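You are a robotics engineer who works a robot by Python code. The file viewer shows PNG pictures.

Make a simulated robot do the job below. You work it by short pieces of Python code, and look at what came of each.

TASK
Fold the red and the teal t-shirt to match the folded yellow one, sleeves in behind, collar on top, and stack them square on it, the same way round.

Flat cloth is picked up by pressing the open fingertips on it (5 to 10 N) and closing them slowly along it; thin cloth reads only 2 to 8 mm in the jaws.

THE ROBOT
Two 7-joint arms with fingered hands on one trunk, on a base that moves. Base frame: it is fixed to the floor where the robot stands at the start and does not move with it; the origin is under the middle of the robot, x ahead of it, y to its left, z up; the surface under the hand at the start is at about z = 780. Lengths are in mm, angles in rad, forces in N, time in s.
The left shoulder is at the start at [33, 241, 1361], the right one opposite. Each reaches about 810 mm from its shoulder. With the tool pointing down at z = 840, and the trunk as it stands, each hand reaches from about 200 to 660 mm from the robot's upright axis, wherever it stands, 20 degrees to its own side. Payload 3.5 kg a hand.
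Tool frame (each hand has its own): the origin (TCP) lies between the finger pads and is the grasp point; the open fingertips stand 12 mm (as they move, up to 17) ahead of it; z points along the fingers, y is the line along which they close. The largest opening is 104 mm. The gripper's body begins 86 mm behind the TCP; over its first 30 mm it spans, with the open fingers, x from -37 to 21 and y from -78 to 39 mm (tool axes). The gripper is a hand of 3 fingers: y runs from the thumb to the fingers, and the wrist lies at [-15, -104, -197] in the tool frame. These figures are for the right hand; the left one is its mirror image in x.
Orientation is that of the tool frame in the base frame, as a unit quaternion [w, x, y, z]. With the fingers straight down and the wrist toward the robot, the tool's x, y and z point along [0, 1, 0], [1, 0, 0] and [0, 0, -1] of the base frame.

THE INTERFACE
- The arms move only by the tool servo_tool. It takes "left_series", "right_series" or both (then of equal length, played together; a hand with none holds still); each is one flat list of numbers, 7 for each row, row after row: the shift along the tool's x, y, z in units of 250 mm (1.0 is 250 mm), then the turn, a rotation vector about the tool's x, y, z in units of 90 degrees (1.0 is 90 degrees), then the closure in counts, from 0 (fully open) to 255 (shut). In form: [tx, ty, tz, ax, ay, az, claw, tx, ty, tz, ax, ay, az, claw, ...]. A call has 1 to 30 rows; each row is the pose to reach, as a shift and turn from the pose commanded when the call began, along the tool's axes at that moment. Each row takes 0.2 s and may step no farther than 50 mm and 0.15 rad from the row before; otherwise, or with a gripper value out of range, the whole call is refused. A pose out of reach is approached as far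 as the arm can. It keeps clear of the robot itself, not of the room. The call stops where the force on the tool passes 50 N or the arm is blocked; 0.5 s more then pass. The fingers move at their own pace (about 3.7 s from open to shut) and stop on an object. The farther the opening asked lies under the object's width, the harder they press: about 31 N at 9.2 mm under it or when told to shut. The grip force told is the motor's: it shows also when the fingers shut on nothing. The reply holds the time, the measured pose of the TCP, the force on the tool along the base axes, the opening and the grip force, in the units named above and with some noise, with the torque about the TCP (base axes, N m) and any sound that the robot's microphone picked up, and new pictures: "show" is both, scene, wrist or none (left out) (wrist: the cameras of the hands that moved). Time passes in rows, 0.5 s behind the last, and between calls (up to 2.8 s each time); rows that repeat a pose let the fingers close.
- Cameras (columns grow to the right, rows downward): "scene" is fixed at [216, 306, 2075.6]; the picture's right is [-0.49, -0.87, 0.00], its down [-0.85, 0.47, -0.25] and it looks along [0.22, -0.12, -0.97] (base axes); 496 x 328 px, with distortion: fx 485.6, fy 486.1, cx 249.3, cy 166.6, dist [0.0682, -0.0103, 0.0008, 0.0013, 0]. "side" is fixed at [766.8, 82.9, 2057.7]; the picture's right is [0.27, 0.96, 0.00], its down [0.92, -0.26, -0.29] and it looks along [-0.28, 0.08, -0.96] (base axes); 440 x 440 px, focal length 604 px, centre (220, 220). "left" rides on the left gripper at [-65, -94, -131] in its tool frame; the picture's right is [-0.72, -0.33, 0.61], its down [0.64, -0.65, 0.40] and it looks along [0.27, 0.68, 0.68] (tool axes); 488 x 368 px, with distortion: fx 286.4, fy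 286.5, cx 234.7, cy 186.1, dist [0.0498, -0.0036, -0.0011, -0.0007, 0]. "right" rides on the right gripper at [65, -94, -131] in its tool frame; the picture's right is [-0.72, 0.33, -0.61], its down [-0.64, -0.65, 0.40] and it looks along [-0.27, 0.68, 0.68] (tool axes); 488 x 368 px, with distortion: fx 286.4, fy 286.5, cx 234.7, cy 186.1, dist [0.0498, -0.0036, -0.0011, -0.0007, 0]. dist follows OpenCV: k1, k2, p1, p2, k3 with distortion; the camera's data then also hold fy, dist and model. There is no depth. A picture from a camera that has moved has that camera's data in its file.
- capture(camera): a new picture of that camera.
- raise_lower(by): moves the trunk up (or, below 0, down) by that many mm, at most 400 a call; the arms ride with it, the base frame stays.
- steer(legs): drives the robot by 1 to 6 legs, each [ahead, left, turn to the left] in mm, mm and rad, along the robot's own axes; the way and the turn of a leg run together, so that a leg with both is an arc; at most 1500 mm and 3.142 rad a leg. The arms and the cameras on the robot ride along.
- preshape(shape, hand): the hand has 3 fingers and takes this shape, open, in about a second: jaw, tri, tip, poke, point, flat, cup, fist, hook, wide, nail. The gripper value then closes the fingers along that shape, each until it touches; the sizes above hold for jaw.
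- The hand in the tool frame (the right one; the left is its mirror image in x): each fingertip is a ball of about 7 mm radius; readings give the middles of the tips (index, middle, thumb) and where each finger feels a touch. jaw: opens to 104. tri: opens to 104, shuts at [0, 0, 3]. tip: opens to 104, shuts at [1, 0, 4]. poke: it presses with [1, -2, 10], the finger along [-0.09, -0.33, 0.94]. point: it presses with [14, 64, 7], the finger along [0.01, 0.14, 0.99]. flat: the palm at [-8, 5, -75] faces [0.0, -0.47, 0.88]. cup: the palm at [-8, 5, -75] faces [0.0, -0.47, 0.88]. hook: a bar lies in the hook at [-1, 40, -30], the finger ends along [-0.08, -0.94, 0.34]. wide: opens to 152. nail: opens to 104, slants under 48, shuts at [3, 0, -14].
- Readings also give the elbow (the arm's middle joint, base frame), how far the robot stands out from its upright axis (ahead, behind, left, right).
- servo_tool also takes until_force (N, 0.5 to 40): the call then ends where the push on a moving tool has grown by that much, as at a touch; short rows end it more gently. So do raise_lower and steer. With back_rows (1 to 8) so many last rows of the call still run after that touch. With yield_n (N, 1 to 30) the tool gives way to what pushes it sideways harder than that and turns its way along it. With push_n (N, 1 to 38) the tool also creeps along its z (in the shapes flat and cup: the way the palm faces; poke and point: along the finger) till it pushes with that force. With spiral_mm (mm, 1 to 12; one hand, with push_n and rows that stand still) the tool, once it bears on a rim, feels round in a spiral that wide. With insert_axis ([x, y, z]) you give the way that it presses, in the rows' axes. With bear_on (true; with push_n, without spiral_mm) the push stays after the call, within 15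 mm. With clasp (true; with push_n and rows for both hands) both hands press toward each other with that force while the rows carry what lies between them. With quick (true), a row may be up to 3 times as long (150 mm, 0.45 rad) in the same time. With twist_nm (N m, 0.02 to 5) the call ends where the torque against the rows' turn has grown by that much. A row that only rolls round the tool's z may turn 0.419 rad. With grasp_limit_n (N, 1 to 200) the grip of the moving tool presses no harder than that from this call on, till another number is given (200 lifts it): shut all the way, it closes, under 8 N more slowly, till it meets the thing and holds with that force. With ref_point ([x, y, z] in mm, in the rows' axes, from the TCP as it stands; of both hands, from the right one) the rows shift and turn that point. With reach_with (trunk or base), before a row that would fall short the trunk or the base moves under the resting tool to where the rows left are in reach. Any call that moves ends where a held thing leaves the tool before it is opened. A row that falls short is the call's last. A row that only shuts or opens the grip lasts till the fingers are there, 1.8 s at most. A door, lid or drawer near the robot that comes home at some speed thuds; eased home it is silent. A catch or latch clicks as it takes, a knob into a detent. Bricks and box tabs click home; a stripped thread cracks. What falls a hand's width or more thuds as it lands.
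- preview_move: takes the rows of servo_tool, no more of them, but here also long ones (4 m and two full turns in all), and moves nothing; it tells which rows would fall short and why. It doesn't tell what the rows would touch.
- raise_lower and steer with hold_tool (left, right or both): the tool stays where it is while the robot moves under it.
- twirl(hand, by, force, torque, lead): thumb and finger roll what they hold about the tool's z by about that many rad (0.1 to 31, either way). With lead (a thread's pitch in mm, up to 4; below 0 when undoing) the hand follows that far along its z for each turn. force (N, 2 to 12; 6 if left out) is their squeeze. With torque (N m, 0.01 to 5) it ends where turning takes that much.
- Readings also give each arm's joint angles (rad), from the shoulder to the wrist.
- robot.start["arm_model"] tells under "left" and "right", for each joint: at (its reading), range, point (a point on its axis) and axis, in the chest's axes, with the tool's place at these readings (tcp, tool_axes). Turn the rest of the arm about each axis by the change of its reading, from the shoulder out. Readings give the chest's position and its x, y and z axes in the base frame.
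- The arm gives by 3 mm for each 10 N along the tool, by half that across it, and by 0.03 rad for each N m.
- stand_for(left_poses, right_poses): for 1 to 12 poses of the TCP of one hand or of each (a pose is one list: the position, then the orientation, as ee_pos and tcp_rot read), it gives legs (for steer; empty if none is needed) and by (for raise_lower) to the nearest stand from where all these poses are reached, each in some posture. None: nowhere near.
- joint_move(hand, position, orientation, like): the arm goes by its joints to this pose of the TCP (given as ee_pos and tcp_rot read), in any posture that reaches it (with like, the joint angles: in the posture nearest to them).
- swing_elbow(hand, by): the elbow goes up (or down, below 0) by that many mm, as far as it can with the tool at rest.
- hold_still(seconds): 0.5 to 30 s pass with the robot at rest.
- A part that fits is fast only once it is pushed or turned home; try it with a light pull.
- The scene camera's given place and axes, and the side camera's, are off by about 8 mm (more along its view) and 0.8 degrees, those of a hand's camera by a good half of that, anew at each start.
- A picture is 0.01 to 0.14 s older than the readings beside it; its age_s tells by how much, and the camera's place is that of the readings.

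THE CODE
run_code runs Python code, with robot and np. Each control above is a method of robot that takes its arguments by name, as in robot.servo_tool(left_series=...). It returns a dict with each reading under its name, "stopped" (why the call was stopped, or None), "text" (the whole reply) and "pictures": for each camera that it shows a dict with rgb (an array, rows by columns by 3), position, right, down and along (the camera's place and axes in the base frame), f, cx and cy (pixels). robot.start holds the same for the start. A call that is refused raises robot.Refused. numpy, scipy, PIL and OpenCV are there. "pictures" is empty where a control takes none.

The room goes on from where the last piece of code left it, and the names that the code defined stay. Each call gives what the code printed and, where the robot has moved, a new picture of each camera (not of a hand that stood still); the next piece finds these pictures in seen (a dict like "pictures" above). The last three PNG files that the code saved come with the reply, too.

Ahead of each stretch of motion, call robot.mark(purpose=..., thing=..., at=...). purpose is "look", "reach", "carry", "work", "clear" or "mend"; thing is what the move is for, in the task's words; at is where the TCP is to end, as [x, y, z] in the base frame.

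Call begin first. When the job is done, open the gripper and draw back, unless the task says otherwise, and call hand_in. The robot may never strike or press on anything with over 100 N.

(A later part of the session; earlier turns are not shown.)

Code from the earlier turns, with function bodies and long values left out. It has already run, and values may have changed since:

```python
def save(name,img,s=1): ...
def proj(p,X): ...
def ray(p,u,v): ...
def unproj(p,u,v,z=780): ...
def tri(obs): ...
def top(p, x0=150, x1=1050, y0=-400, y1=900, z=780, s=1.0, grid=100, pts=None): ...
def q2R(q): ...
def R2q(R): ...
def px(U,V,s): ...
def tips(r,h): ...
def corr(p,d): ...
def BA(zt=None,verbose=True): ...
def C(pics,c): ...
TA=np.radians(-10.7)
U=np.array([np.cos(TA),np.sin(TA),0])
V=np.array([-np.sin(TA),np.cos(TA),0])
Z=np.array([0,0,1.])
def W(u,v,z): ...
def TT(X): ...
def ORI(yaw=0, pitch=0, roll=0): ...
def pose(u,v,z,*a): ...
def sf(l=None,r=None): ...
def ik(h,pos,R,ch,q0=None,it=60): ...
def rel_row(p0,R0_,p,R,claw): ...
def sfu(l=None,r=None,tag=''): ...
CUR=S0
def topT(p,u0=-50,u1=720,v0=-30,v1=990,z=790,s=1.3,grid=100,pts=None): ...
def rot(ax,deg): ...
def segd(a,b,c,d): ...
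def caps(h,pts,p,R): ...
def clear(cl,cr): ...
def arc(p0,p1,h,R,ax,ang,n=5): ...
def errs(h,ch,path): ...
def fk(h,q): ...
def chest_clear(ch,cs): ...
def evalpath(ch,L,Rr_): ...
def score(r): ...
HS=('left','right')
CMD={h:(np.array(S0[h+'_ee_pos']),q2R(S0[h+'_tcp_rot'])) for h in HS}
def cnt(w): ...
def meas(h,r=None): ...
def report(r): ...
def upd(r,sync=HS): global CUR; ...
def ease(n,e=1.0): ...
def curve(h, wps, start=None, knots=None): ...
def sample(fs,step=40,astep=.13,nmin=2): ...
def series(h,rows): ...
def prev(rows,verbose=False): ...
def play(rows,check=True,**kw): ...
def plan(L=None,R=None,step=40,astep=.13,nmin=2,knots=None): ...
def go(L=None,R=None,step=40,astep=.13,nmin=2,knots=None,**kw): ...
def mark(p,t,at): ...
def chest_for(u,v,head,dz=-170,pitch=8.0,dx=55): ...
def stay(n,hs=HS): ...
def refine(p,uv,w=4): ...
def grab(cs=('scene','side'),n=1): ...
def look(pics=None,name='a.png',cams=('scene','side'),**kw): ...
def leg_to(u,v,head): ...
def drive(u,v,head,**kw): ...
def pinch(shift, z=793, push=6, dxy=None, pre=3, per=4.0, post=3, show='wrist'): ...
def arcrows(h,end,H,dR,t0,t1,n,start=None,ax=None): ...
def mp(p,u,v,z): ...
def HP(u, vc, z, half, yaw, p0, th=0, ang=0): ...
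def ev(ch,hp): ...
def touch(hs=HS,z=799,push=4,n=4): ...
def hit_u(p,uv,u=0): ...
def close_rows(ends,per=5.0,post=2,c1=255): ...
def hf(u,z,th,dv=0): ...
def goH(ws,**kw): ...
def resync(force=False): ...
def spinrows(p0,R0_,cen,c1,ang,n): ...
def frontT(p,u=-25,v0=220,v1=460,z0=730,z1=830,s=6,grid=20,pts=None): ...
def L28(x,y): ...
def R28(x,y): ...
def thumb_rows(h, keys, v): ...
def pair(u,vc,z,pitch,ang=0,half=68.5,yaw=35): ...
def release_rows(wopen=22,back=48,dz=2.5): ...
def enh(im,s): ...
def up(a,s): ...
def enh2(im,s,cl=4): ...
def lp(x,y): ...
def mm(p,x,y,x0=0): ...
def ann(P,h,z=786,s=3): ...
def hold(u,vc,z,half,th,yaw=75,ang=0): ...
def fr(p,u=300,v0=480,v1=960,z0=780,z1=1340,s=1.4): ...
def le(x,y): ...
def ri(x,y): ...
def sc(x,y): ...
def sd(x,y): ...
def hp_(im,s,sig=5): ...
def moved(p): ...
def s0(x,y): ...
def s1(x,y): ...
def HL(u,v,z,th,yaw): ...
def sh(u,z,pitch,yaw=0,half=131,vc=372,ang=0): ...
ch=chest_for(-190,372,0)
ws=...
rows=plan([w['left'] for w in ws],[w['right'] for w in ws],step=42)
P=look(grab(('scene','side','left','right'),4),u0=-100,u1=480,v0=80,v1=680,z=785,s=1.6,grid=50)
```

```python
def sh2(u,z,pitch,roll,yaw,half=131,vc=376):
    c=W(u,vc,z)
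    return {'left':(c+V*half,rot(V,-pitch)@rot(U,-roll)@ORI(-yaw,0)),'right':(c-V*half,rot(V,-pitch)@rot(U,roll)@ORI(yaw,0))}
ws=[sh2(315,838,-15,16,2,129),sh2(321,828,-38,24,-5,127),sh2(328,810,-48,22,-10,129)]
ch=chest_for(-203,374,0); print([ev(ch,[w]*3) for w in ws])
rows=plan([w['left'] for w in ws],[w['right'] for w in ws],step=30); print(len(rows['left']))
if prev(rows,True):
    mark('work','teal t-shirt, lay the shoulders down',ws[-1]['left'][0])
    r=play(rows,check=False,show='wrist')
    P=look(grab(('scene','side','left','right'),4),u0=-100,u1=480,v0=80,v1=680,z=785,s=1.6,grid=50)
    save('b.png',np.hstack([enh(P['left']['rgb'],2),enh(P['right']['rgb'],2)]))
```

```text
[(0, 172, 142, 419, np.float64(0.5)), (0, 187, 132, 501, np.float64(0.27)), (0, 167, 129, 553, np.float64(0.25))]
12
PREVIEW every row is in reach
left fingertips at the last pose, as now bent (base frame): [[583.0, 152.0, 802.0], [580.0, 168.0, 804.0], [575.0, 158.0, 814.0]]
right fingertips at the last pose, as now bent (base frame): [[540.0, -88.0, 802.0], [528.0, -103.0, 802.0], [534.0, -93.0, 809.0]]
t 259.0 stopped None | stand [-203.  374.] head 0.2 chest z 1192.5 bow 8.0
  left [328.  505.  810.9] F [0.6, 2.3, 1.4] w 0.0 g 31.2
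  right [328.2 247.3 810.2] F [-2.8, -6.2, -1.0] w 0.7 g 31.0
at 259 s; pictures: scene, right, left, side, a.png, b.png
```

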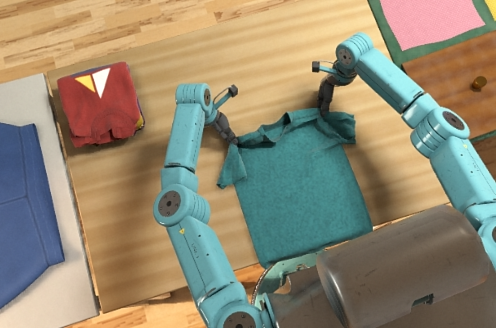

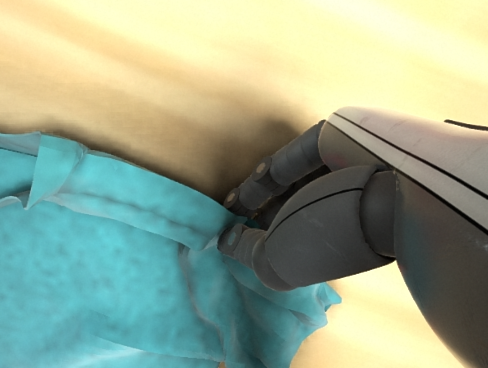

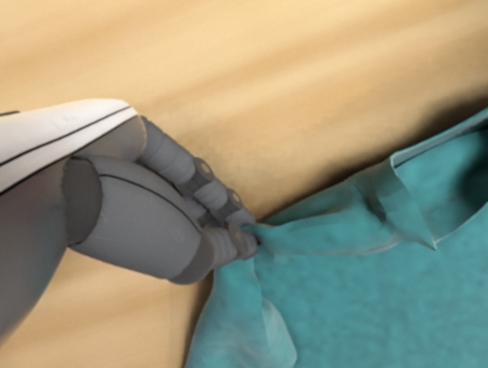

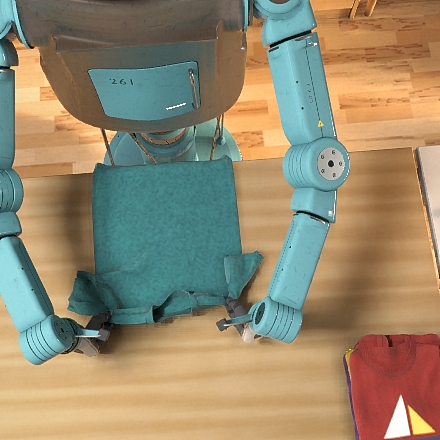

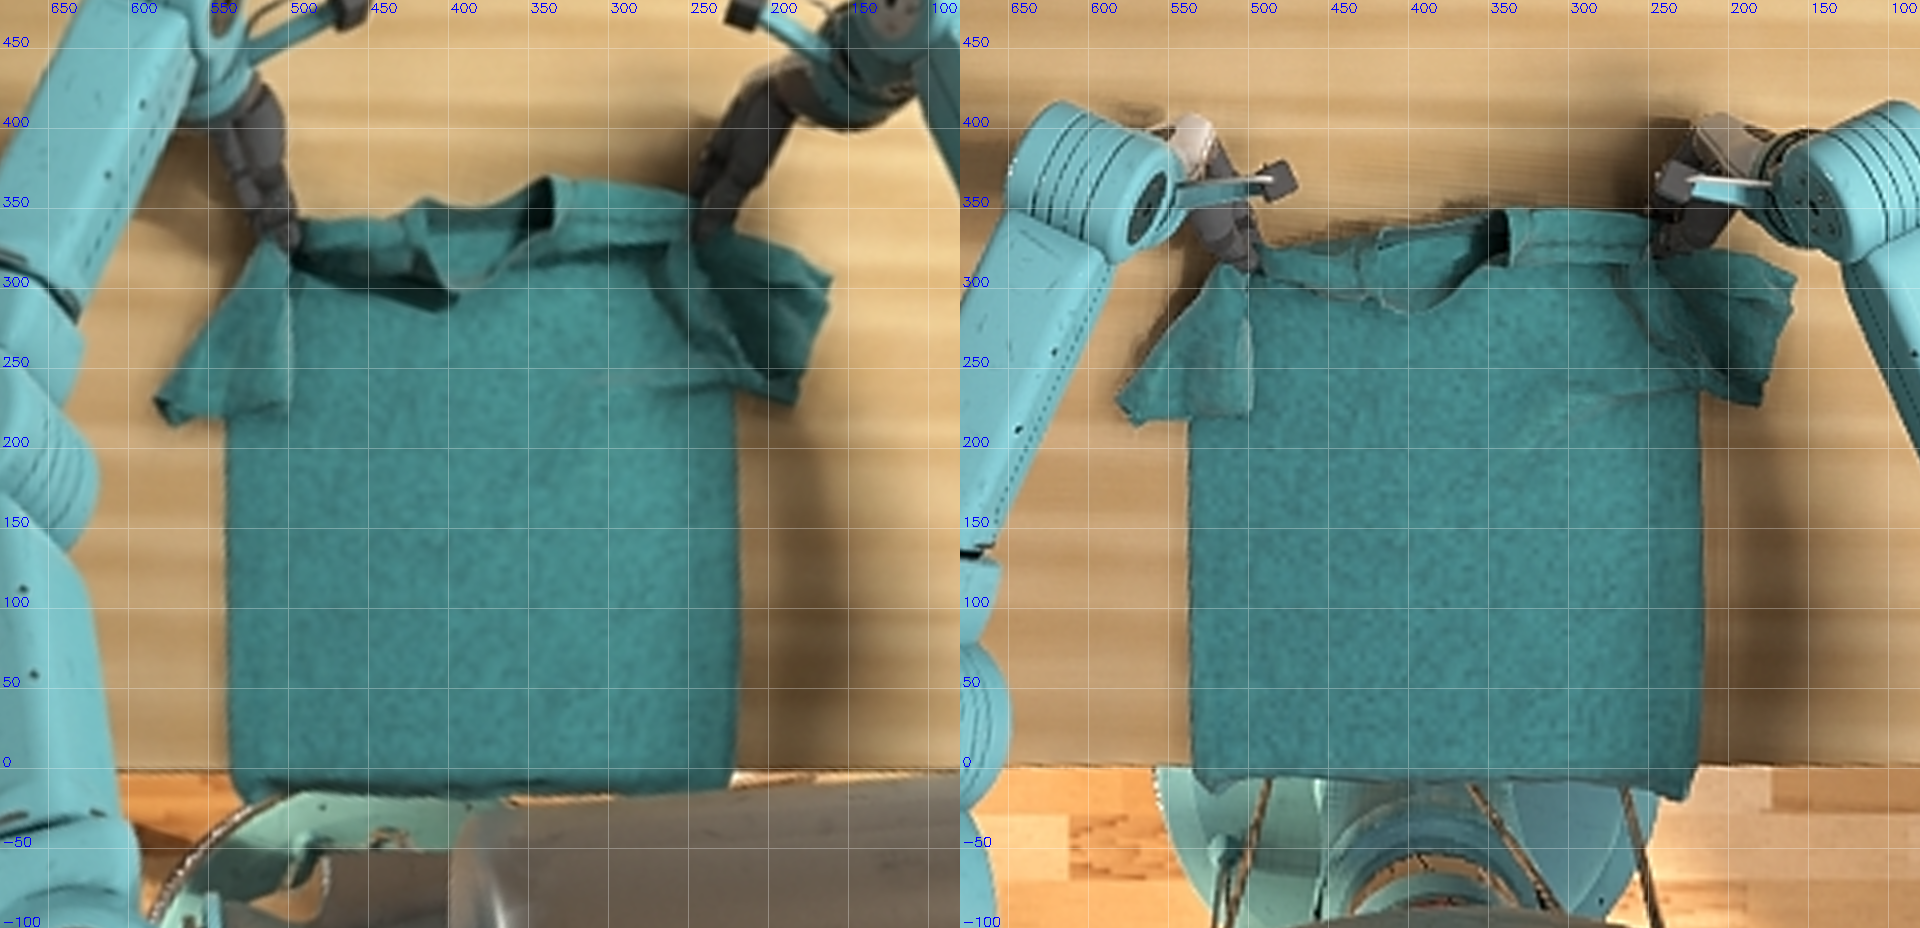

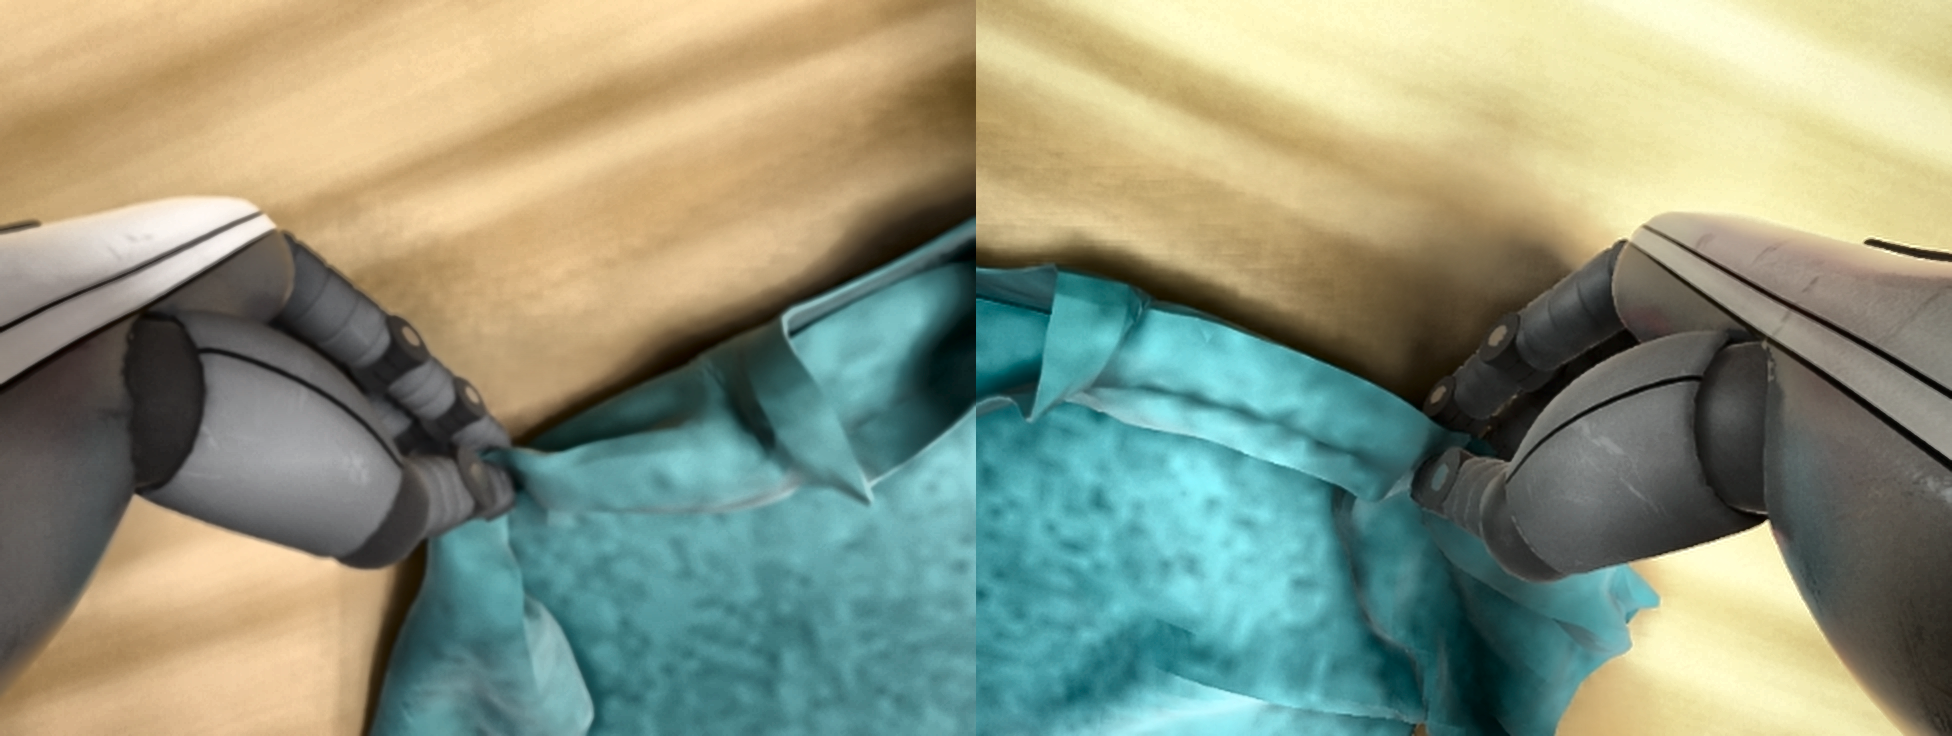

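```python
ws=[sh2(348,803,-36,12,-6,133)]
r=goH(ws,step=10,show='wrist')
P=look(grab(('scene','side','left','right'),6),u0=-80,u1=430,v0=130,v1=630,z=785,s=1.85,grid=50)
print(r['left_ft_torque'],r['right_ft_torque'])
```

```text
t 260.7 stopped None | stand [-203.  374.] head 0.2 chest z 1192.5 bow 8.0
  left [348.2 508.5 803.5] F [-0.3, 0.9, 0.7] w 0.0 g 31.1
  right [348.5 242.9 803.1] F [-2.2, -3.7, -0.9] w 0.7 g 30.8
[-0.17, -0.05, 0.05] [0.61, -0.27, -0.12]
at 261 s; pictures: scene, right, left, side, a.png
```

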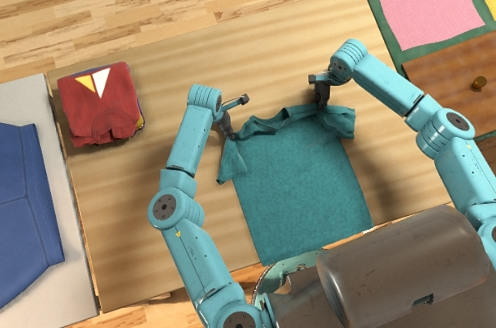

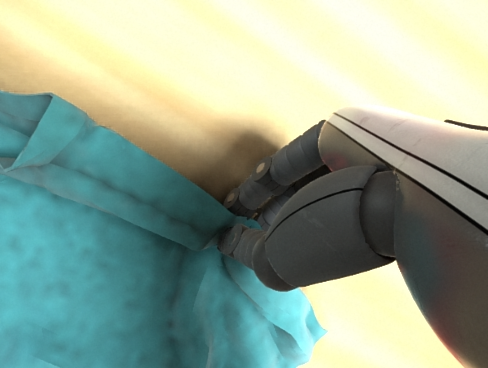

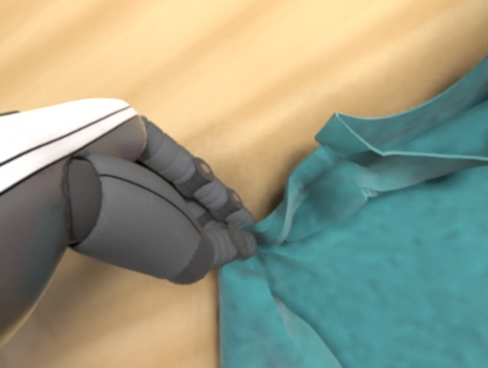

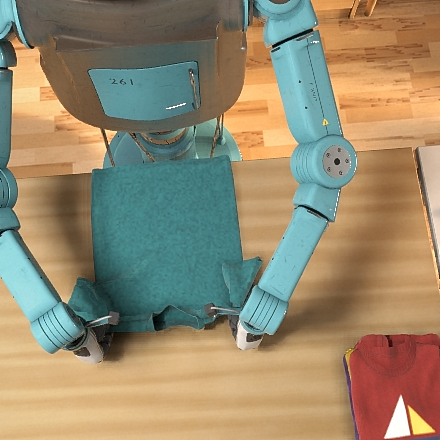

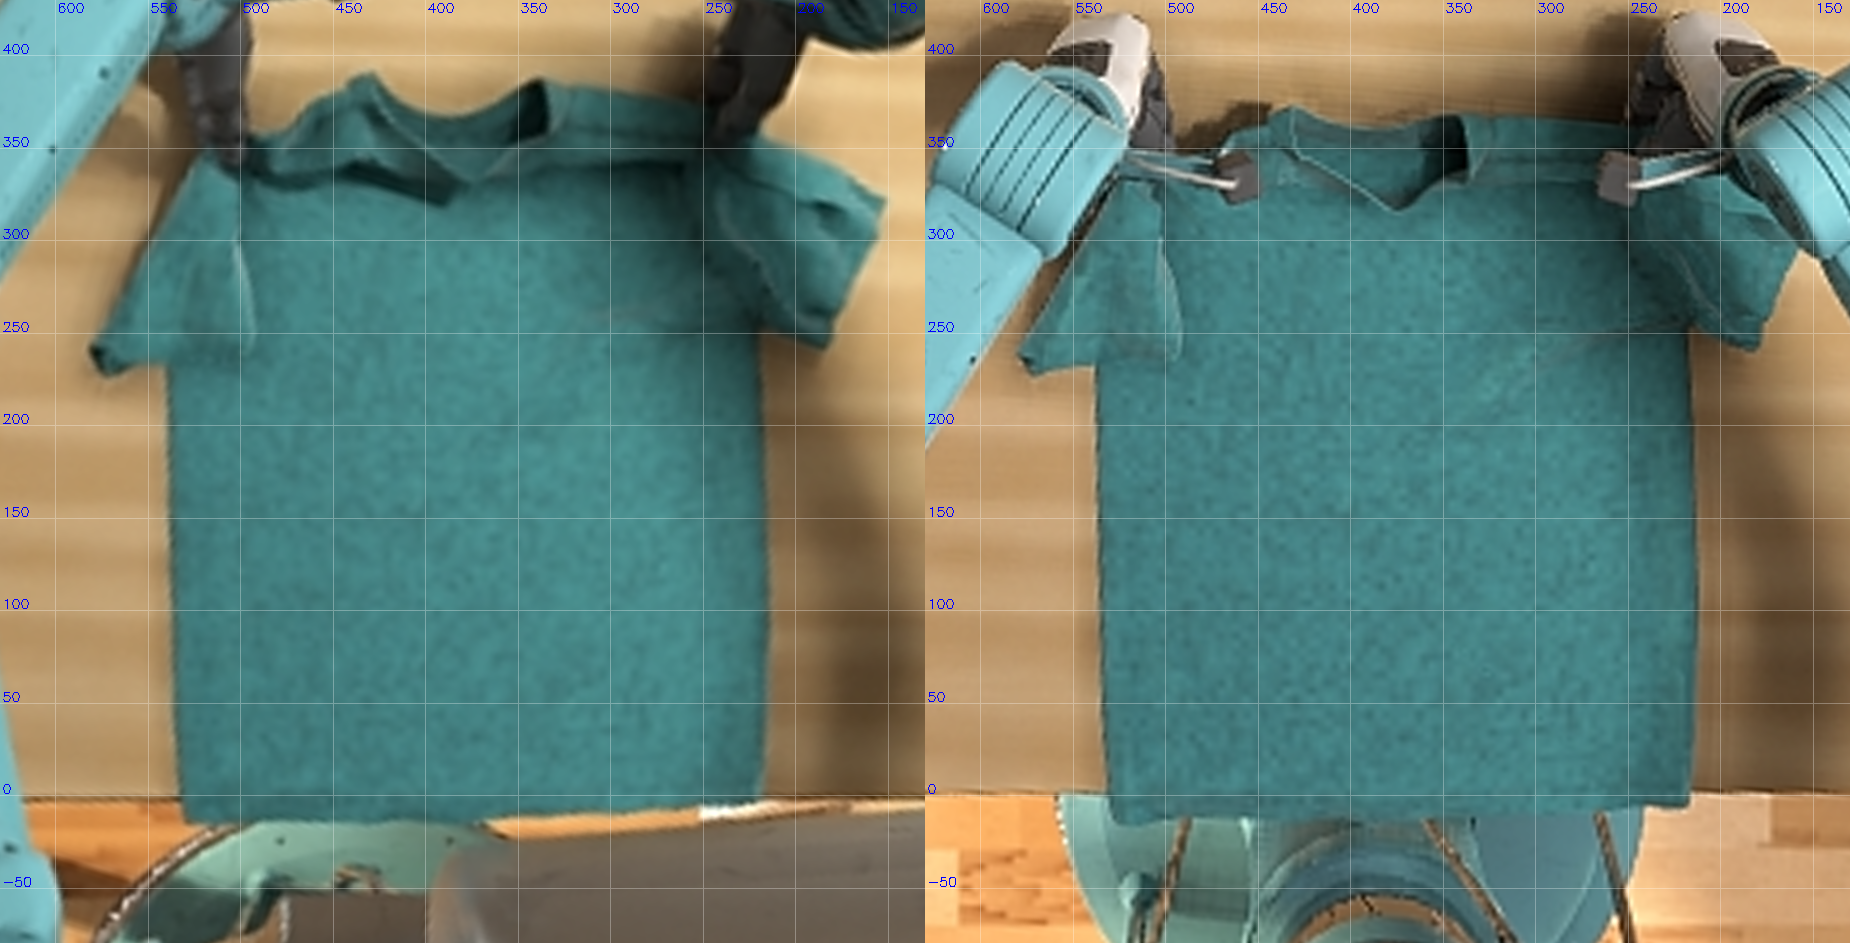

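```python
def HY(u,vc,z,half,yaw,pitch): return HP(u,vc,z,half,yaw,pitch)
Ls={}
for h in HS:
    p,R=CMD[h]; y=R[:,1]; z=R[:,2]
    Ls[h]=[(p-y*7+Z*1,None,cnt(14)),(p-y*14+Z*2+U*3,None,cnt(28)),(p-y*14+U*34+Z*22,None,cnt(28))]
a=HY(345,378,890,105,15,0); b=HY(285,378,860,72,32,28); c=HY(268,378,822,66,35,35)
ch=chest_for(-203,374,0); print([ev(ch,[w]*3) for w in (a,b,c,HY(268,378,802,64,35,35),HY(410,378,802,70,35,35))])
rows1=plan(Ls['left'],Ls['right'],knots=[0,.3,.6,1],nmin=8)
mark('clear','teal t-shirt, shoulders',Ls['left'][-1][0])
r=play(rows1)
mark('reach','teal t-shirt, rolled collar',c['left'][0])
r=go([(*a['left'],cnt(18)),(*b['left'],255),(*c['left'],255)],[(*a['right'],cnt(18)),(*b['right'],255),(*c['right'],255)],step=35,astep=.145,show='wrist')
P=look(grab(('scene','side','left','right'),4),u0=150,u1=460,v0=130,v1=630,z=785,s=1.85,grid=50)
save('b.png',np.hstack([enh(P['left']['rgb'],2),enh(P['right']['rgb'],2)]))
```

```text
[(0, 93, 141, 402, np.float64(0.51)), (0, 99, 95, 339, np.float64(0.41)), (0, 89, 84, 363, np.float64(0.51)), (0, 85, 82, 378, np.float64(0.58)), (0, 97, 150, 481, np.float64(0.86))]
t 263.3 stopped None | stand [-203.  374.] head 0.2 chest z 1192.4 bow 8.0
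  left [370.7 507.4 833.8] F [0.4, 2.1, 0.3] w 27.0 g 0.0
  right [371.  244.2 833.6] F [-2.1, -4.2, -0.7] w 27.7 g 0.1
t 266.4 stopped None | stand [-203.  374.] head 0.2 chest z 1192.5 bow 8.0
  left [268.  444.  822.3] F [-0.7, -1.2, -0.8] w 0.0 g 3.1
  right [268.3 311.9 822. ] F [0.6, 0.2, 0.1] w 0.0 g 3.3
at 266 s; pictures: scene, right, left, side, a.png, b.png
```

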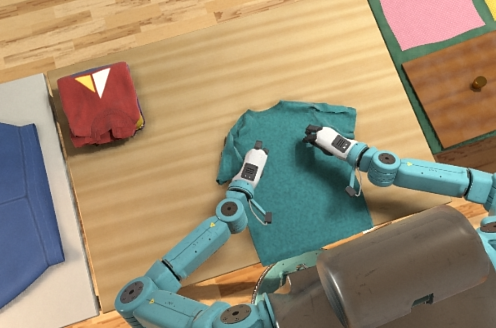

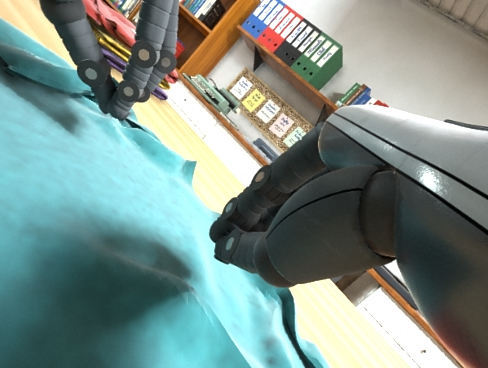

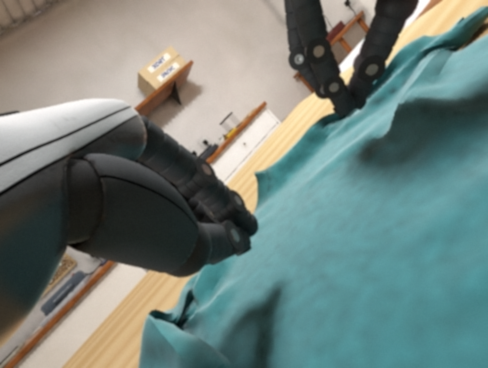

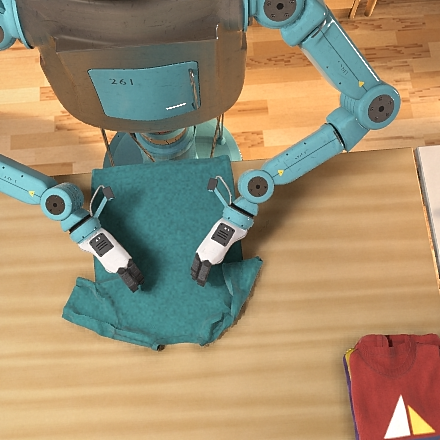

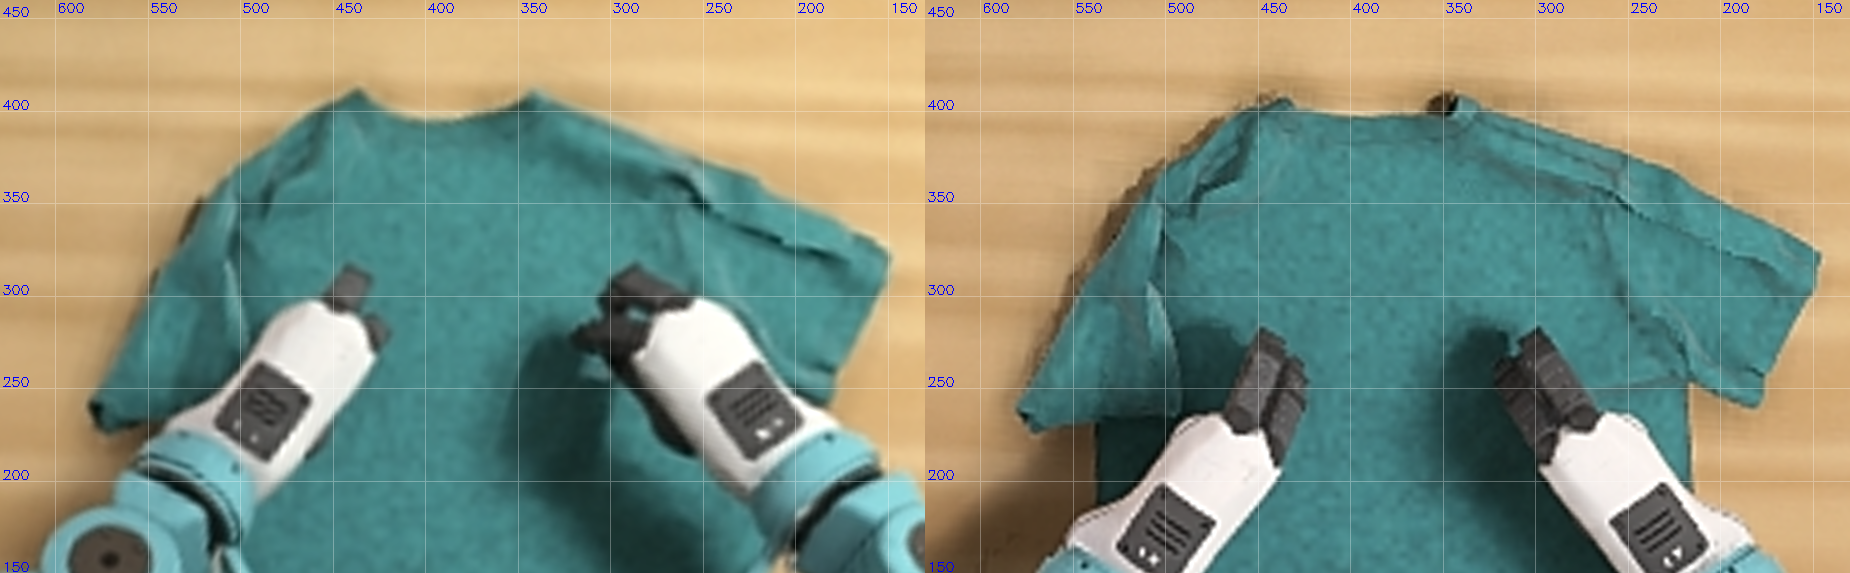

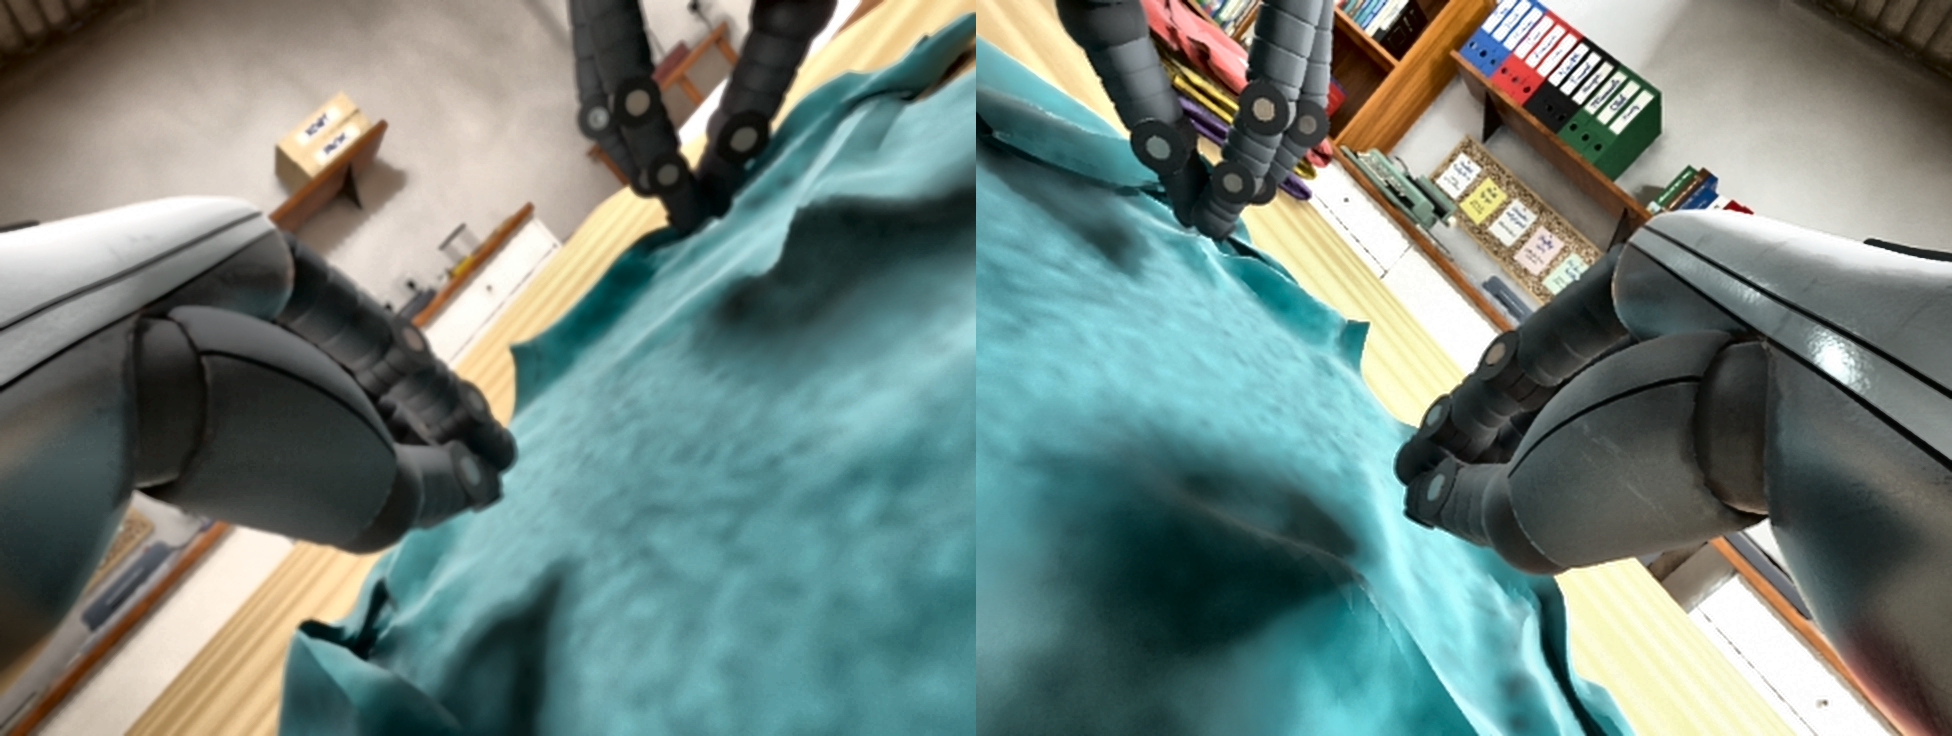

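```python
P=grab(('scene','side','left','right'),12)
im=[topT(C(P,c),u0=190,u1=430,v0=420,v1=620,z=790,s=4.2,grid=20) for c in('scene','side')]
save('a.png',enh(np.hstack(im),1))
look(P,name='b.png',u0=-50,u1=440,v0=120,v1=620,z=784,s=1.9,grid=50)
# arm check for the left flap
def flap(sg,near0,near1,far0,far1,Hn,Hf,yn,yf0,yf1,rn=45,rf=35,n=7):
    # sg=+1: left flap (near hand left), -1: right flap
    N=[];F=[]
    for t in np.linspace(0,1,n):
        s=(1-np.cos(np.pi*t))/2
        N.append((W(*(np.array(near0)+(np.array(near1)-np.array(near0))*s))+Z*Hn*np.sin(np.pi*t),rot(U,sg*rn*t)@ORI(yn,2)))
        F.append((W(*(np.array(far0)+(np.array(far1)-np.array(far0))*s))+Z*Hf*np.sin(np.pi*t),rot(U,sg*rf*t)@ORI(yf0+(yf1-yf0)*t,0)))
    return (N,F) if sg>0 else (F,N)
res=[]
for rn in (0,25,45):
  Lp,Rp=flap(1,(22,500,793),(22,425,803),(290,570,793),(312,345,806),35,105,-85,62,80,rn=rn)
  for us in(-380,-340,-300,-260):
    for vs in(300,340,380,420):
        for hd in(15,25,35,45):
            e=evalpath(chest_for(us,vs,hd),Lp,Rp)
            if e[0]<=1: res.append((rn,us,vs,hd,e))
for rn in(0,25,45):
    rr=[x for x in res if x[0]==rn]; rr.sort(key=lambda x:-min(x[4][1]/60,x[4][2]/60,(585-x[4][3])/30,x[4][4]/.25))
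    for x in rr[:5]: print(x)
```

```text
(0, -300, 300, 35, (0, 95, 93, 521, np.float64(0.56)))
(0, -300, 340, 25, (0, 95, 89, 537, np.float64(0.55)))
(0, -260, 300, 35, (0, 95, 83, 494, np.float64(0.66)))
(0, -340, 340, 35, (0, 95, 80, 532, np.float64(0.38)))
(0, -300, 340, 35, (0, 95, 78, 499, np.float64(0.48)))
(25, -300, 300, 35, (0, 95, 76, 521, np.float64(0.39)))
(25, -340, 300, 35, (0, 95, 81, 548, np.float64(0.3)))
(25, -300, 340, 25, (0, 95, 59, 537, np.float64(0.47)))
(25, -300, 340, 35, (0, 95, 55, 499, np.float64(0.28)))
(25, -340, 380, 25, (0, 95, 72, 558, np.float64(0.29)))
(45, -300, 300, 25, (0, 95, 53, 561, np.float64(0.26)))
(45, -300, 300, 35, (0, 95, 47, 521, np.float64(0.18)))
(45, -340, 340, 25, (0, 95, 67, 566, np.float64(0.19)))
(45, -300, 340, 25, (0, 95, 36, 537, np.float64(0.25)))
(45, -300, 380, 15, (0, 95, 31, 555, np.float64(0.21)))
at 266 s; pictures: a.png, b.png
```

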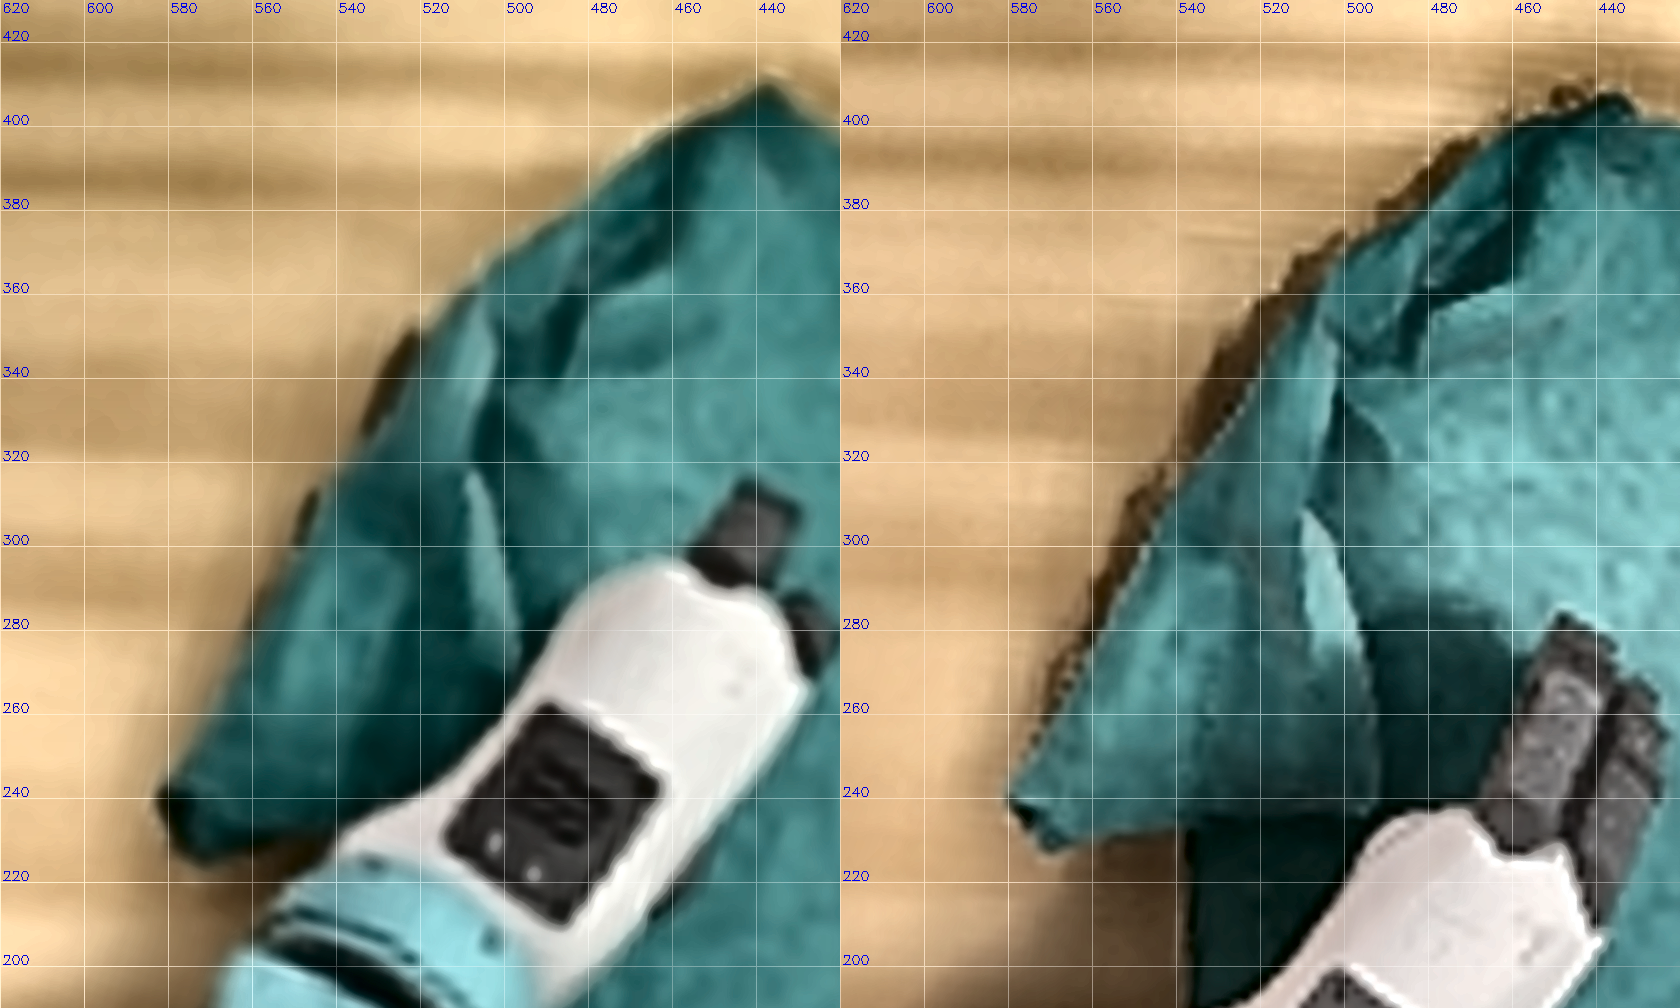

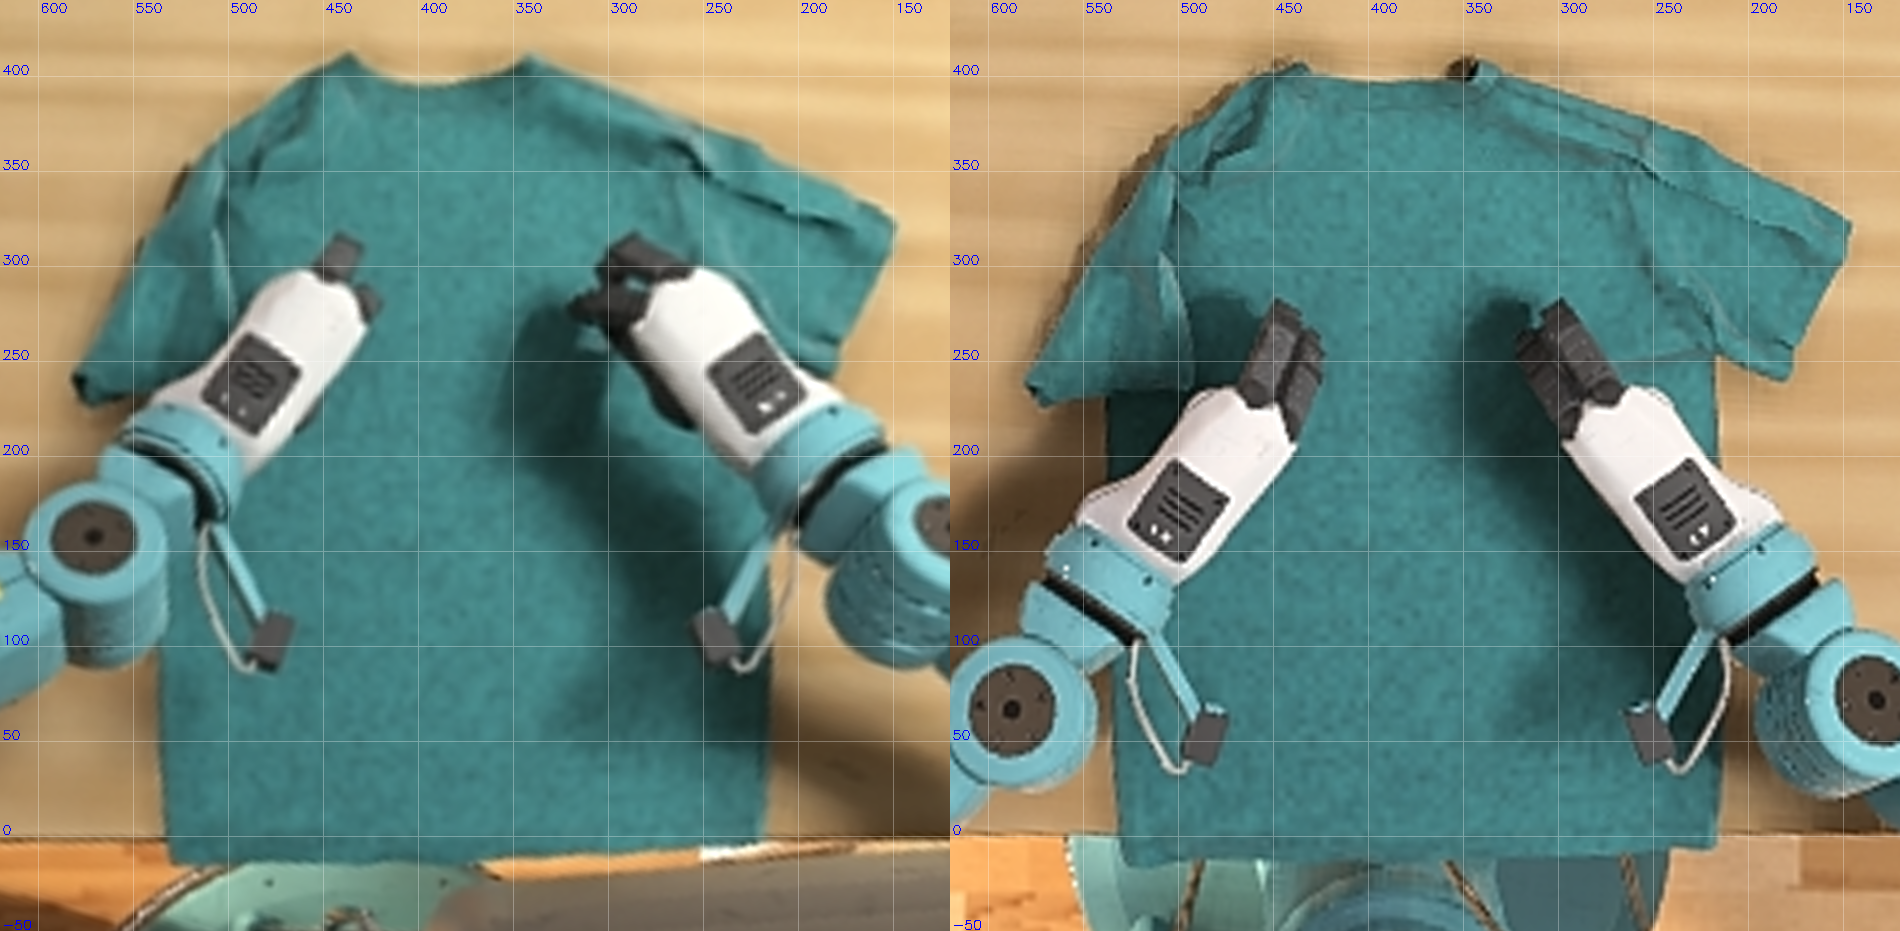

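```python
def back_map(pose,stand):
    # pose wanted after the drive -> pose to hold before it
    x,y,h=CUR['robot x, y, heading']; X=W(stand[0],stand[1],0); Rz=rot(Z,np.degrees(h-TA)-stand[2])
    return (Rz@(pose[0]-X)+np.array([x,y,0]),Rz@pose[1])
st=(-305,320,32)
tl=back_map((W(22,512,850),ORI(-86,2)),st); tr=back_map((W(252,548,855),ORI(60,0)),st)
print(TT(tl[0]).round(),TT(tr[0]).round())
rows=plan([(W(240,440,850),ORI(-60,22),cnt(12)),(*tl,cnt(32))],[(W(320,295,850),ORI(33,22),cnt(12)),(*tr,cnt(24))],step=35,astep=.145)
print(len(rows['left']))
if prev(rows,True):
    mark('reach','teal t-shirt, left side and sleeve',W(254,553,793))
    r=play(rows,check=False); r=drive(*st)
    r=go([(W(18,515,812),ORI(-88,2))],[(W(254,553,820),ORI(60,0))],step=20,show='wrist')
    P=grab(('scene','side','left','right'),4)
    save('a.png',ann(P,'left')); save('b.png',ann(P,'right'))
```

```text
[177. 365. 850.] [391. 274. 855.]
14
PREVIEW every row is in reach
left fingertips at the last pose, as now bent (base frame): [[398.0, 52.0, 846.0], [414.0, 41.0, 847.0], [408.0, 51.0, 848.0]]
right fingertips at the last pose, as now bent (base frame): [[601.0, -71.0, 851.0], [605.0, -89.0, 852.0], [597.0, -81.0, 853.0]]
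t 269.7 stopped None | stand [-203.  374.] head 0.2 chest z 1194.2 bow 7.9
  left [176.8 364.8 849.8] F [-0.4, 0.4, -0.9] w 32.8 g 0.0
  right [391.5 274.5 855.1] F [0.3, 0.2, -0.2] w 22.3 g 0.1
t 271.8 stopped None | stand [-304.  318.] head 32.2 chest z 1194.1 bow 7.9
  left [ 22.5 513.9 849.5] F [-0.5, -0.2, -0.8] w 32.8 g 0.0
  right [252.5 550.3 854.8] F [-0.6, 0.1, -0.5] w 22.3 g 0.0
t 272.6 stopped None | stand [-304.  318.] head 32.2 chest z 1194.7 bow 7.8
  left [ 17.8 515.  811.9] F [0.4, -0.7, -0.3] w 32.8 g 0.1
  right [253.8 553.  820.6] F [-0.6, -0.2, -0.1] w 22.3 g 0.1
at 273 s; pictures: scene, right, left, side, a.png, b.png
```

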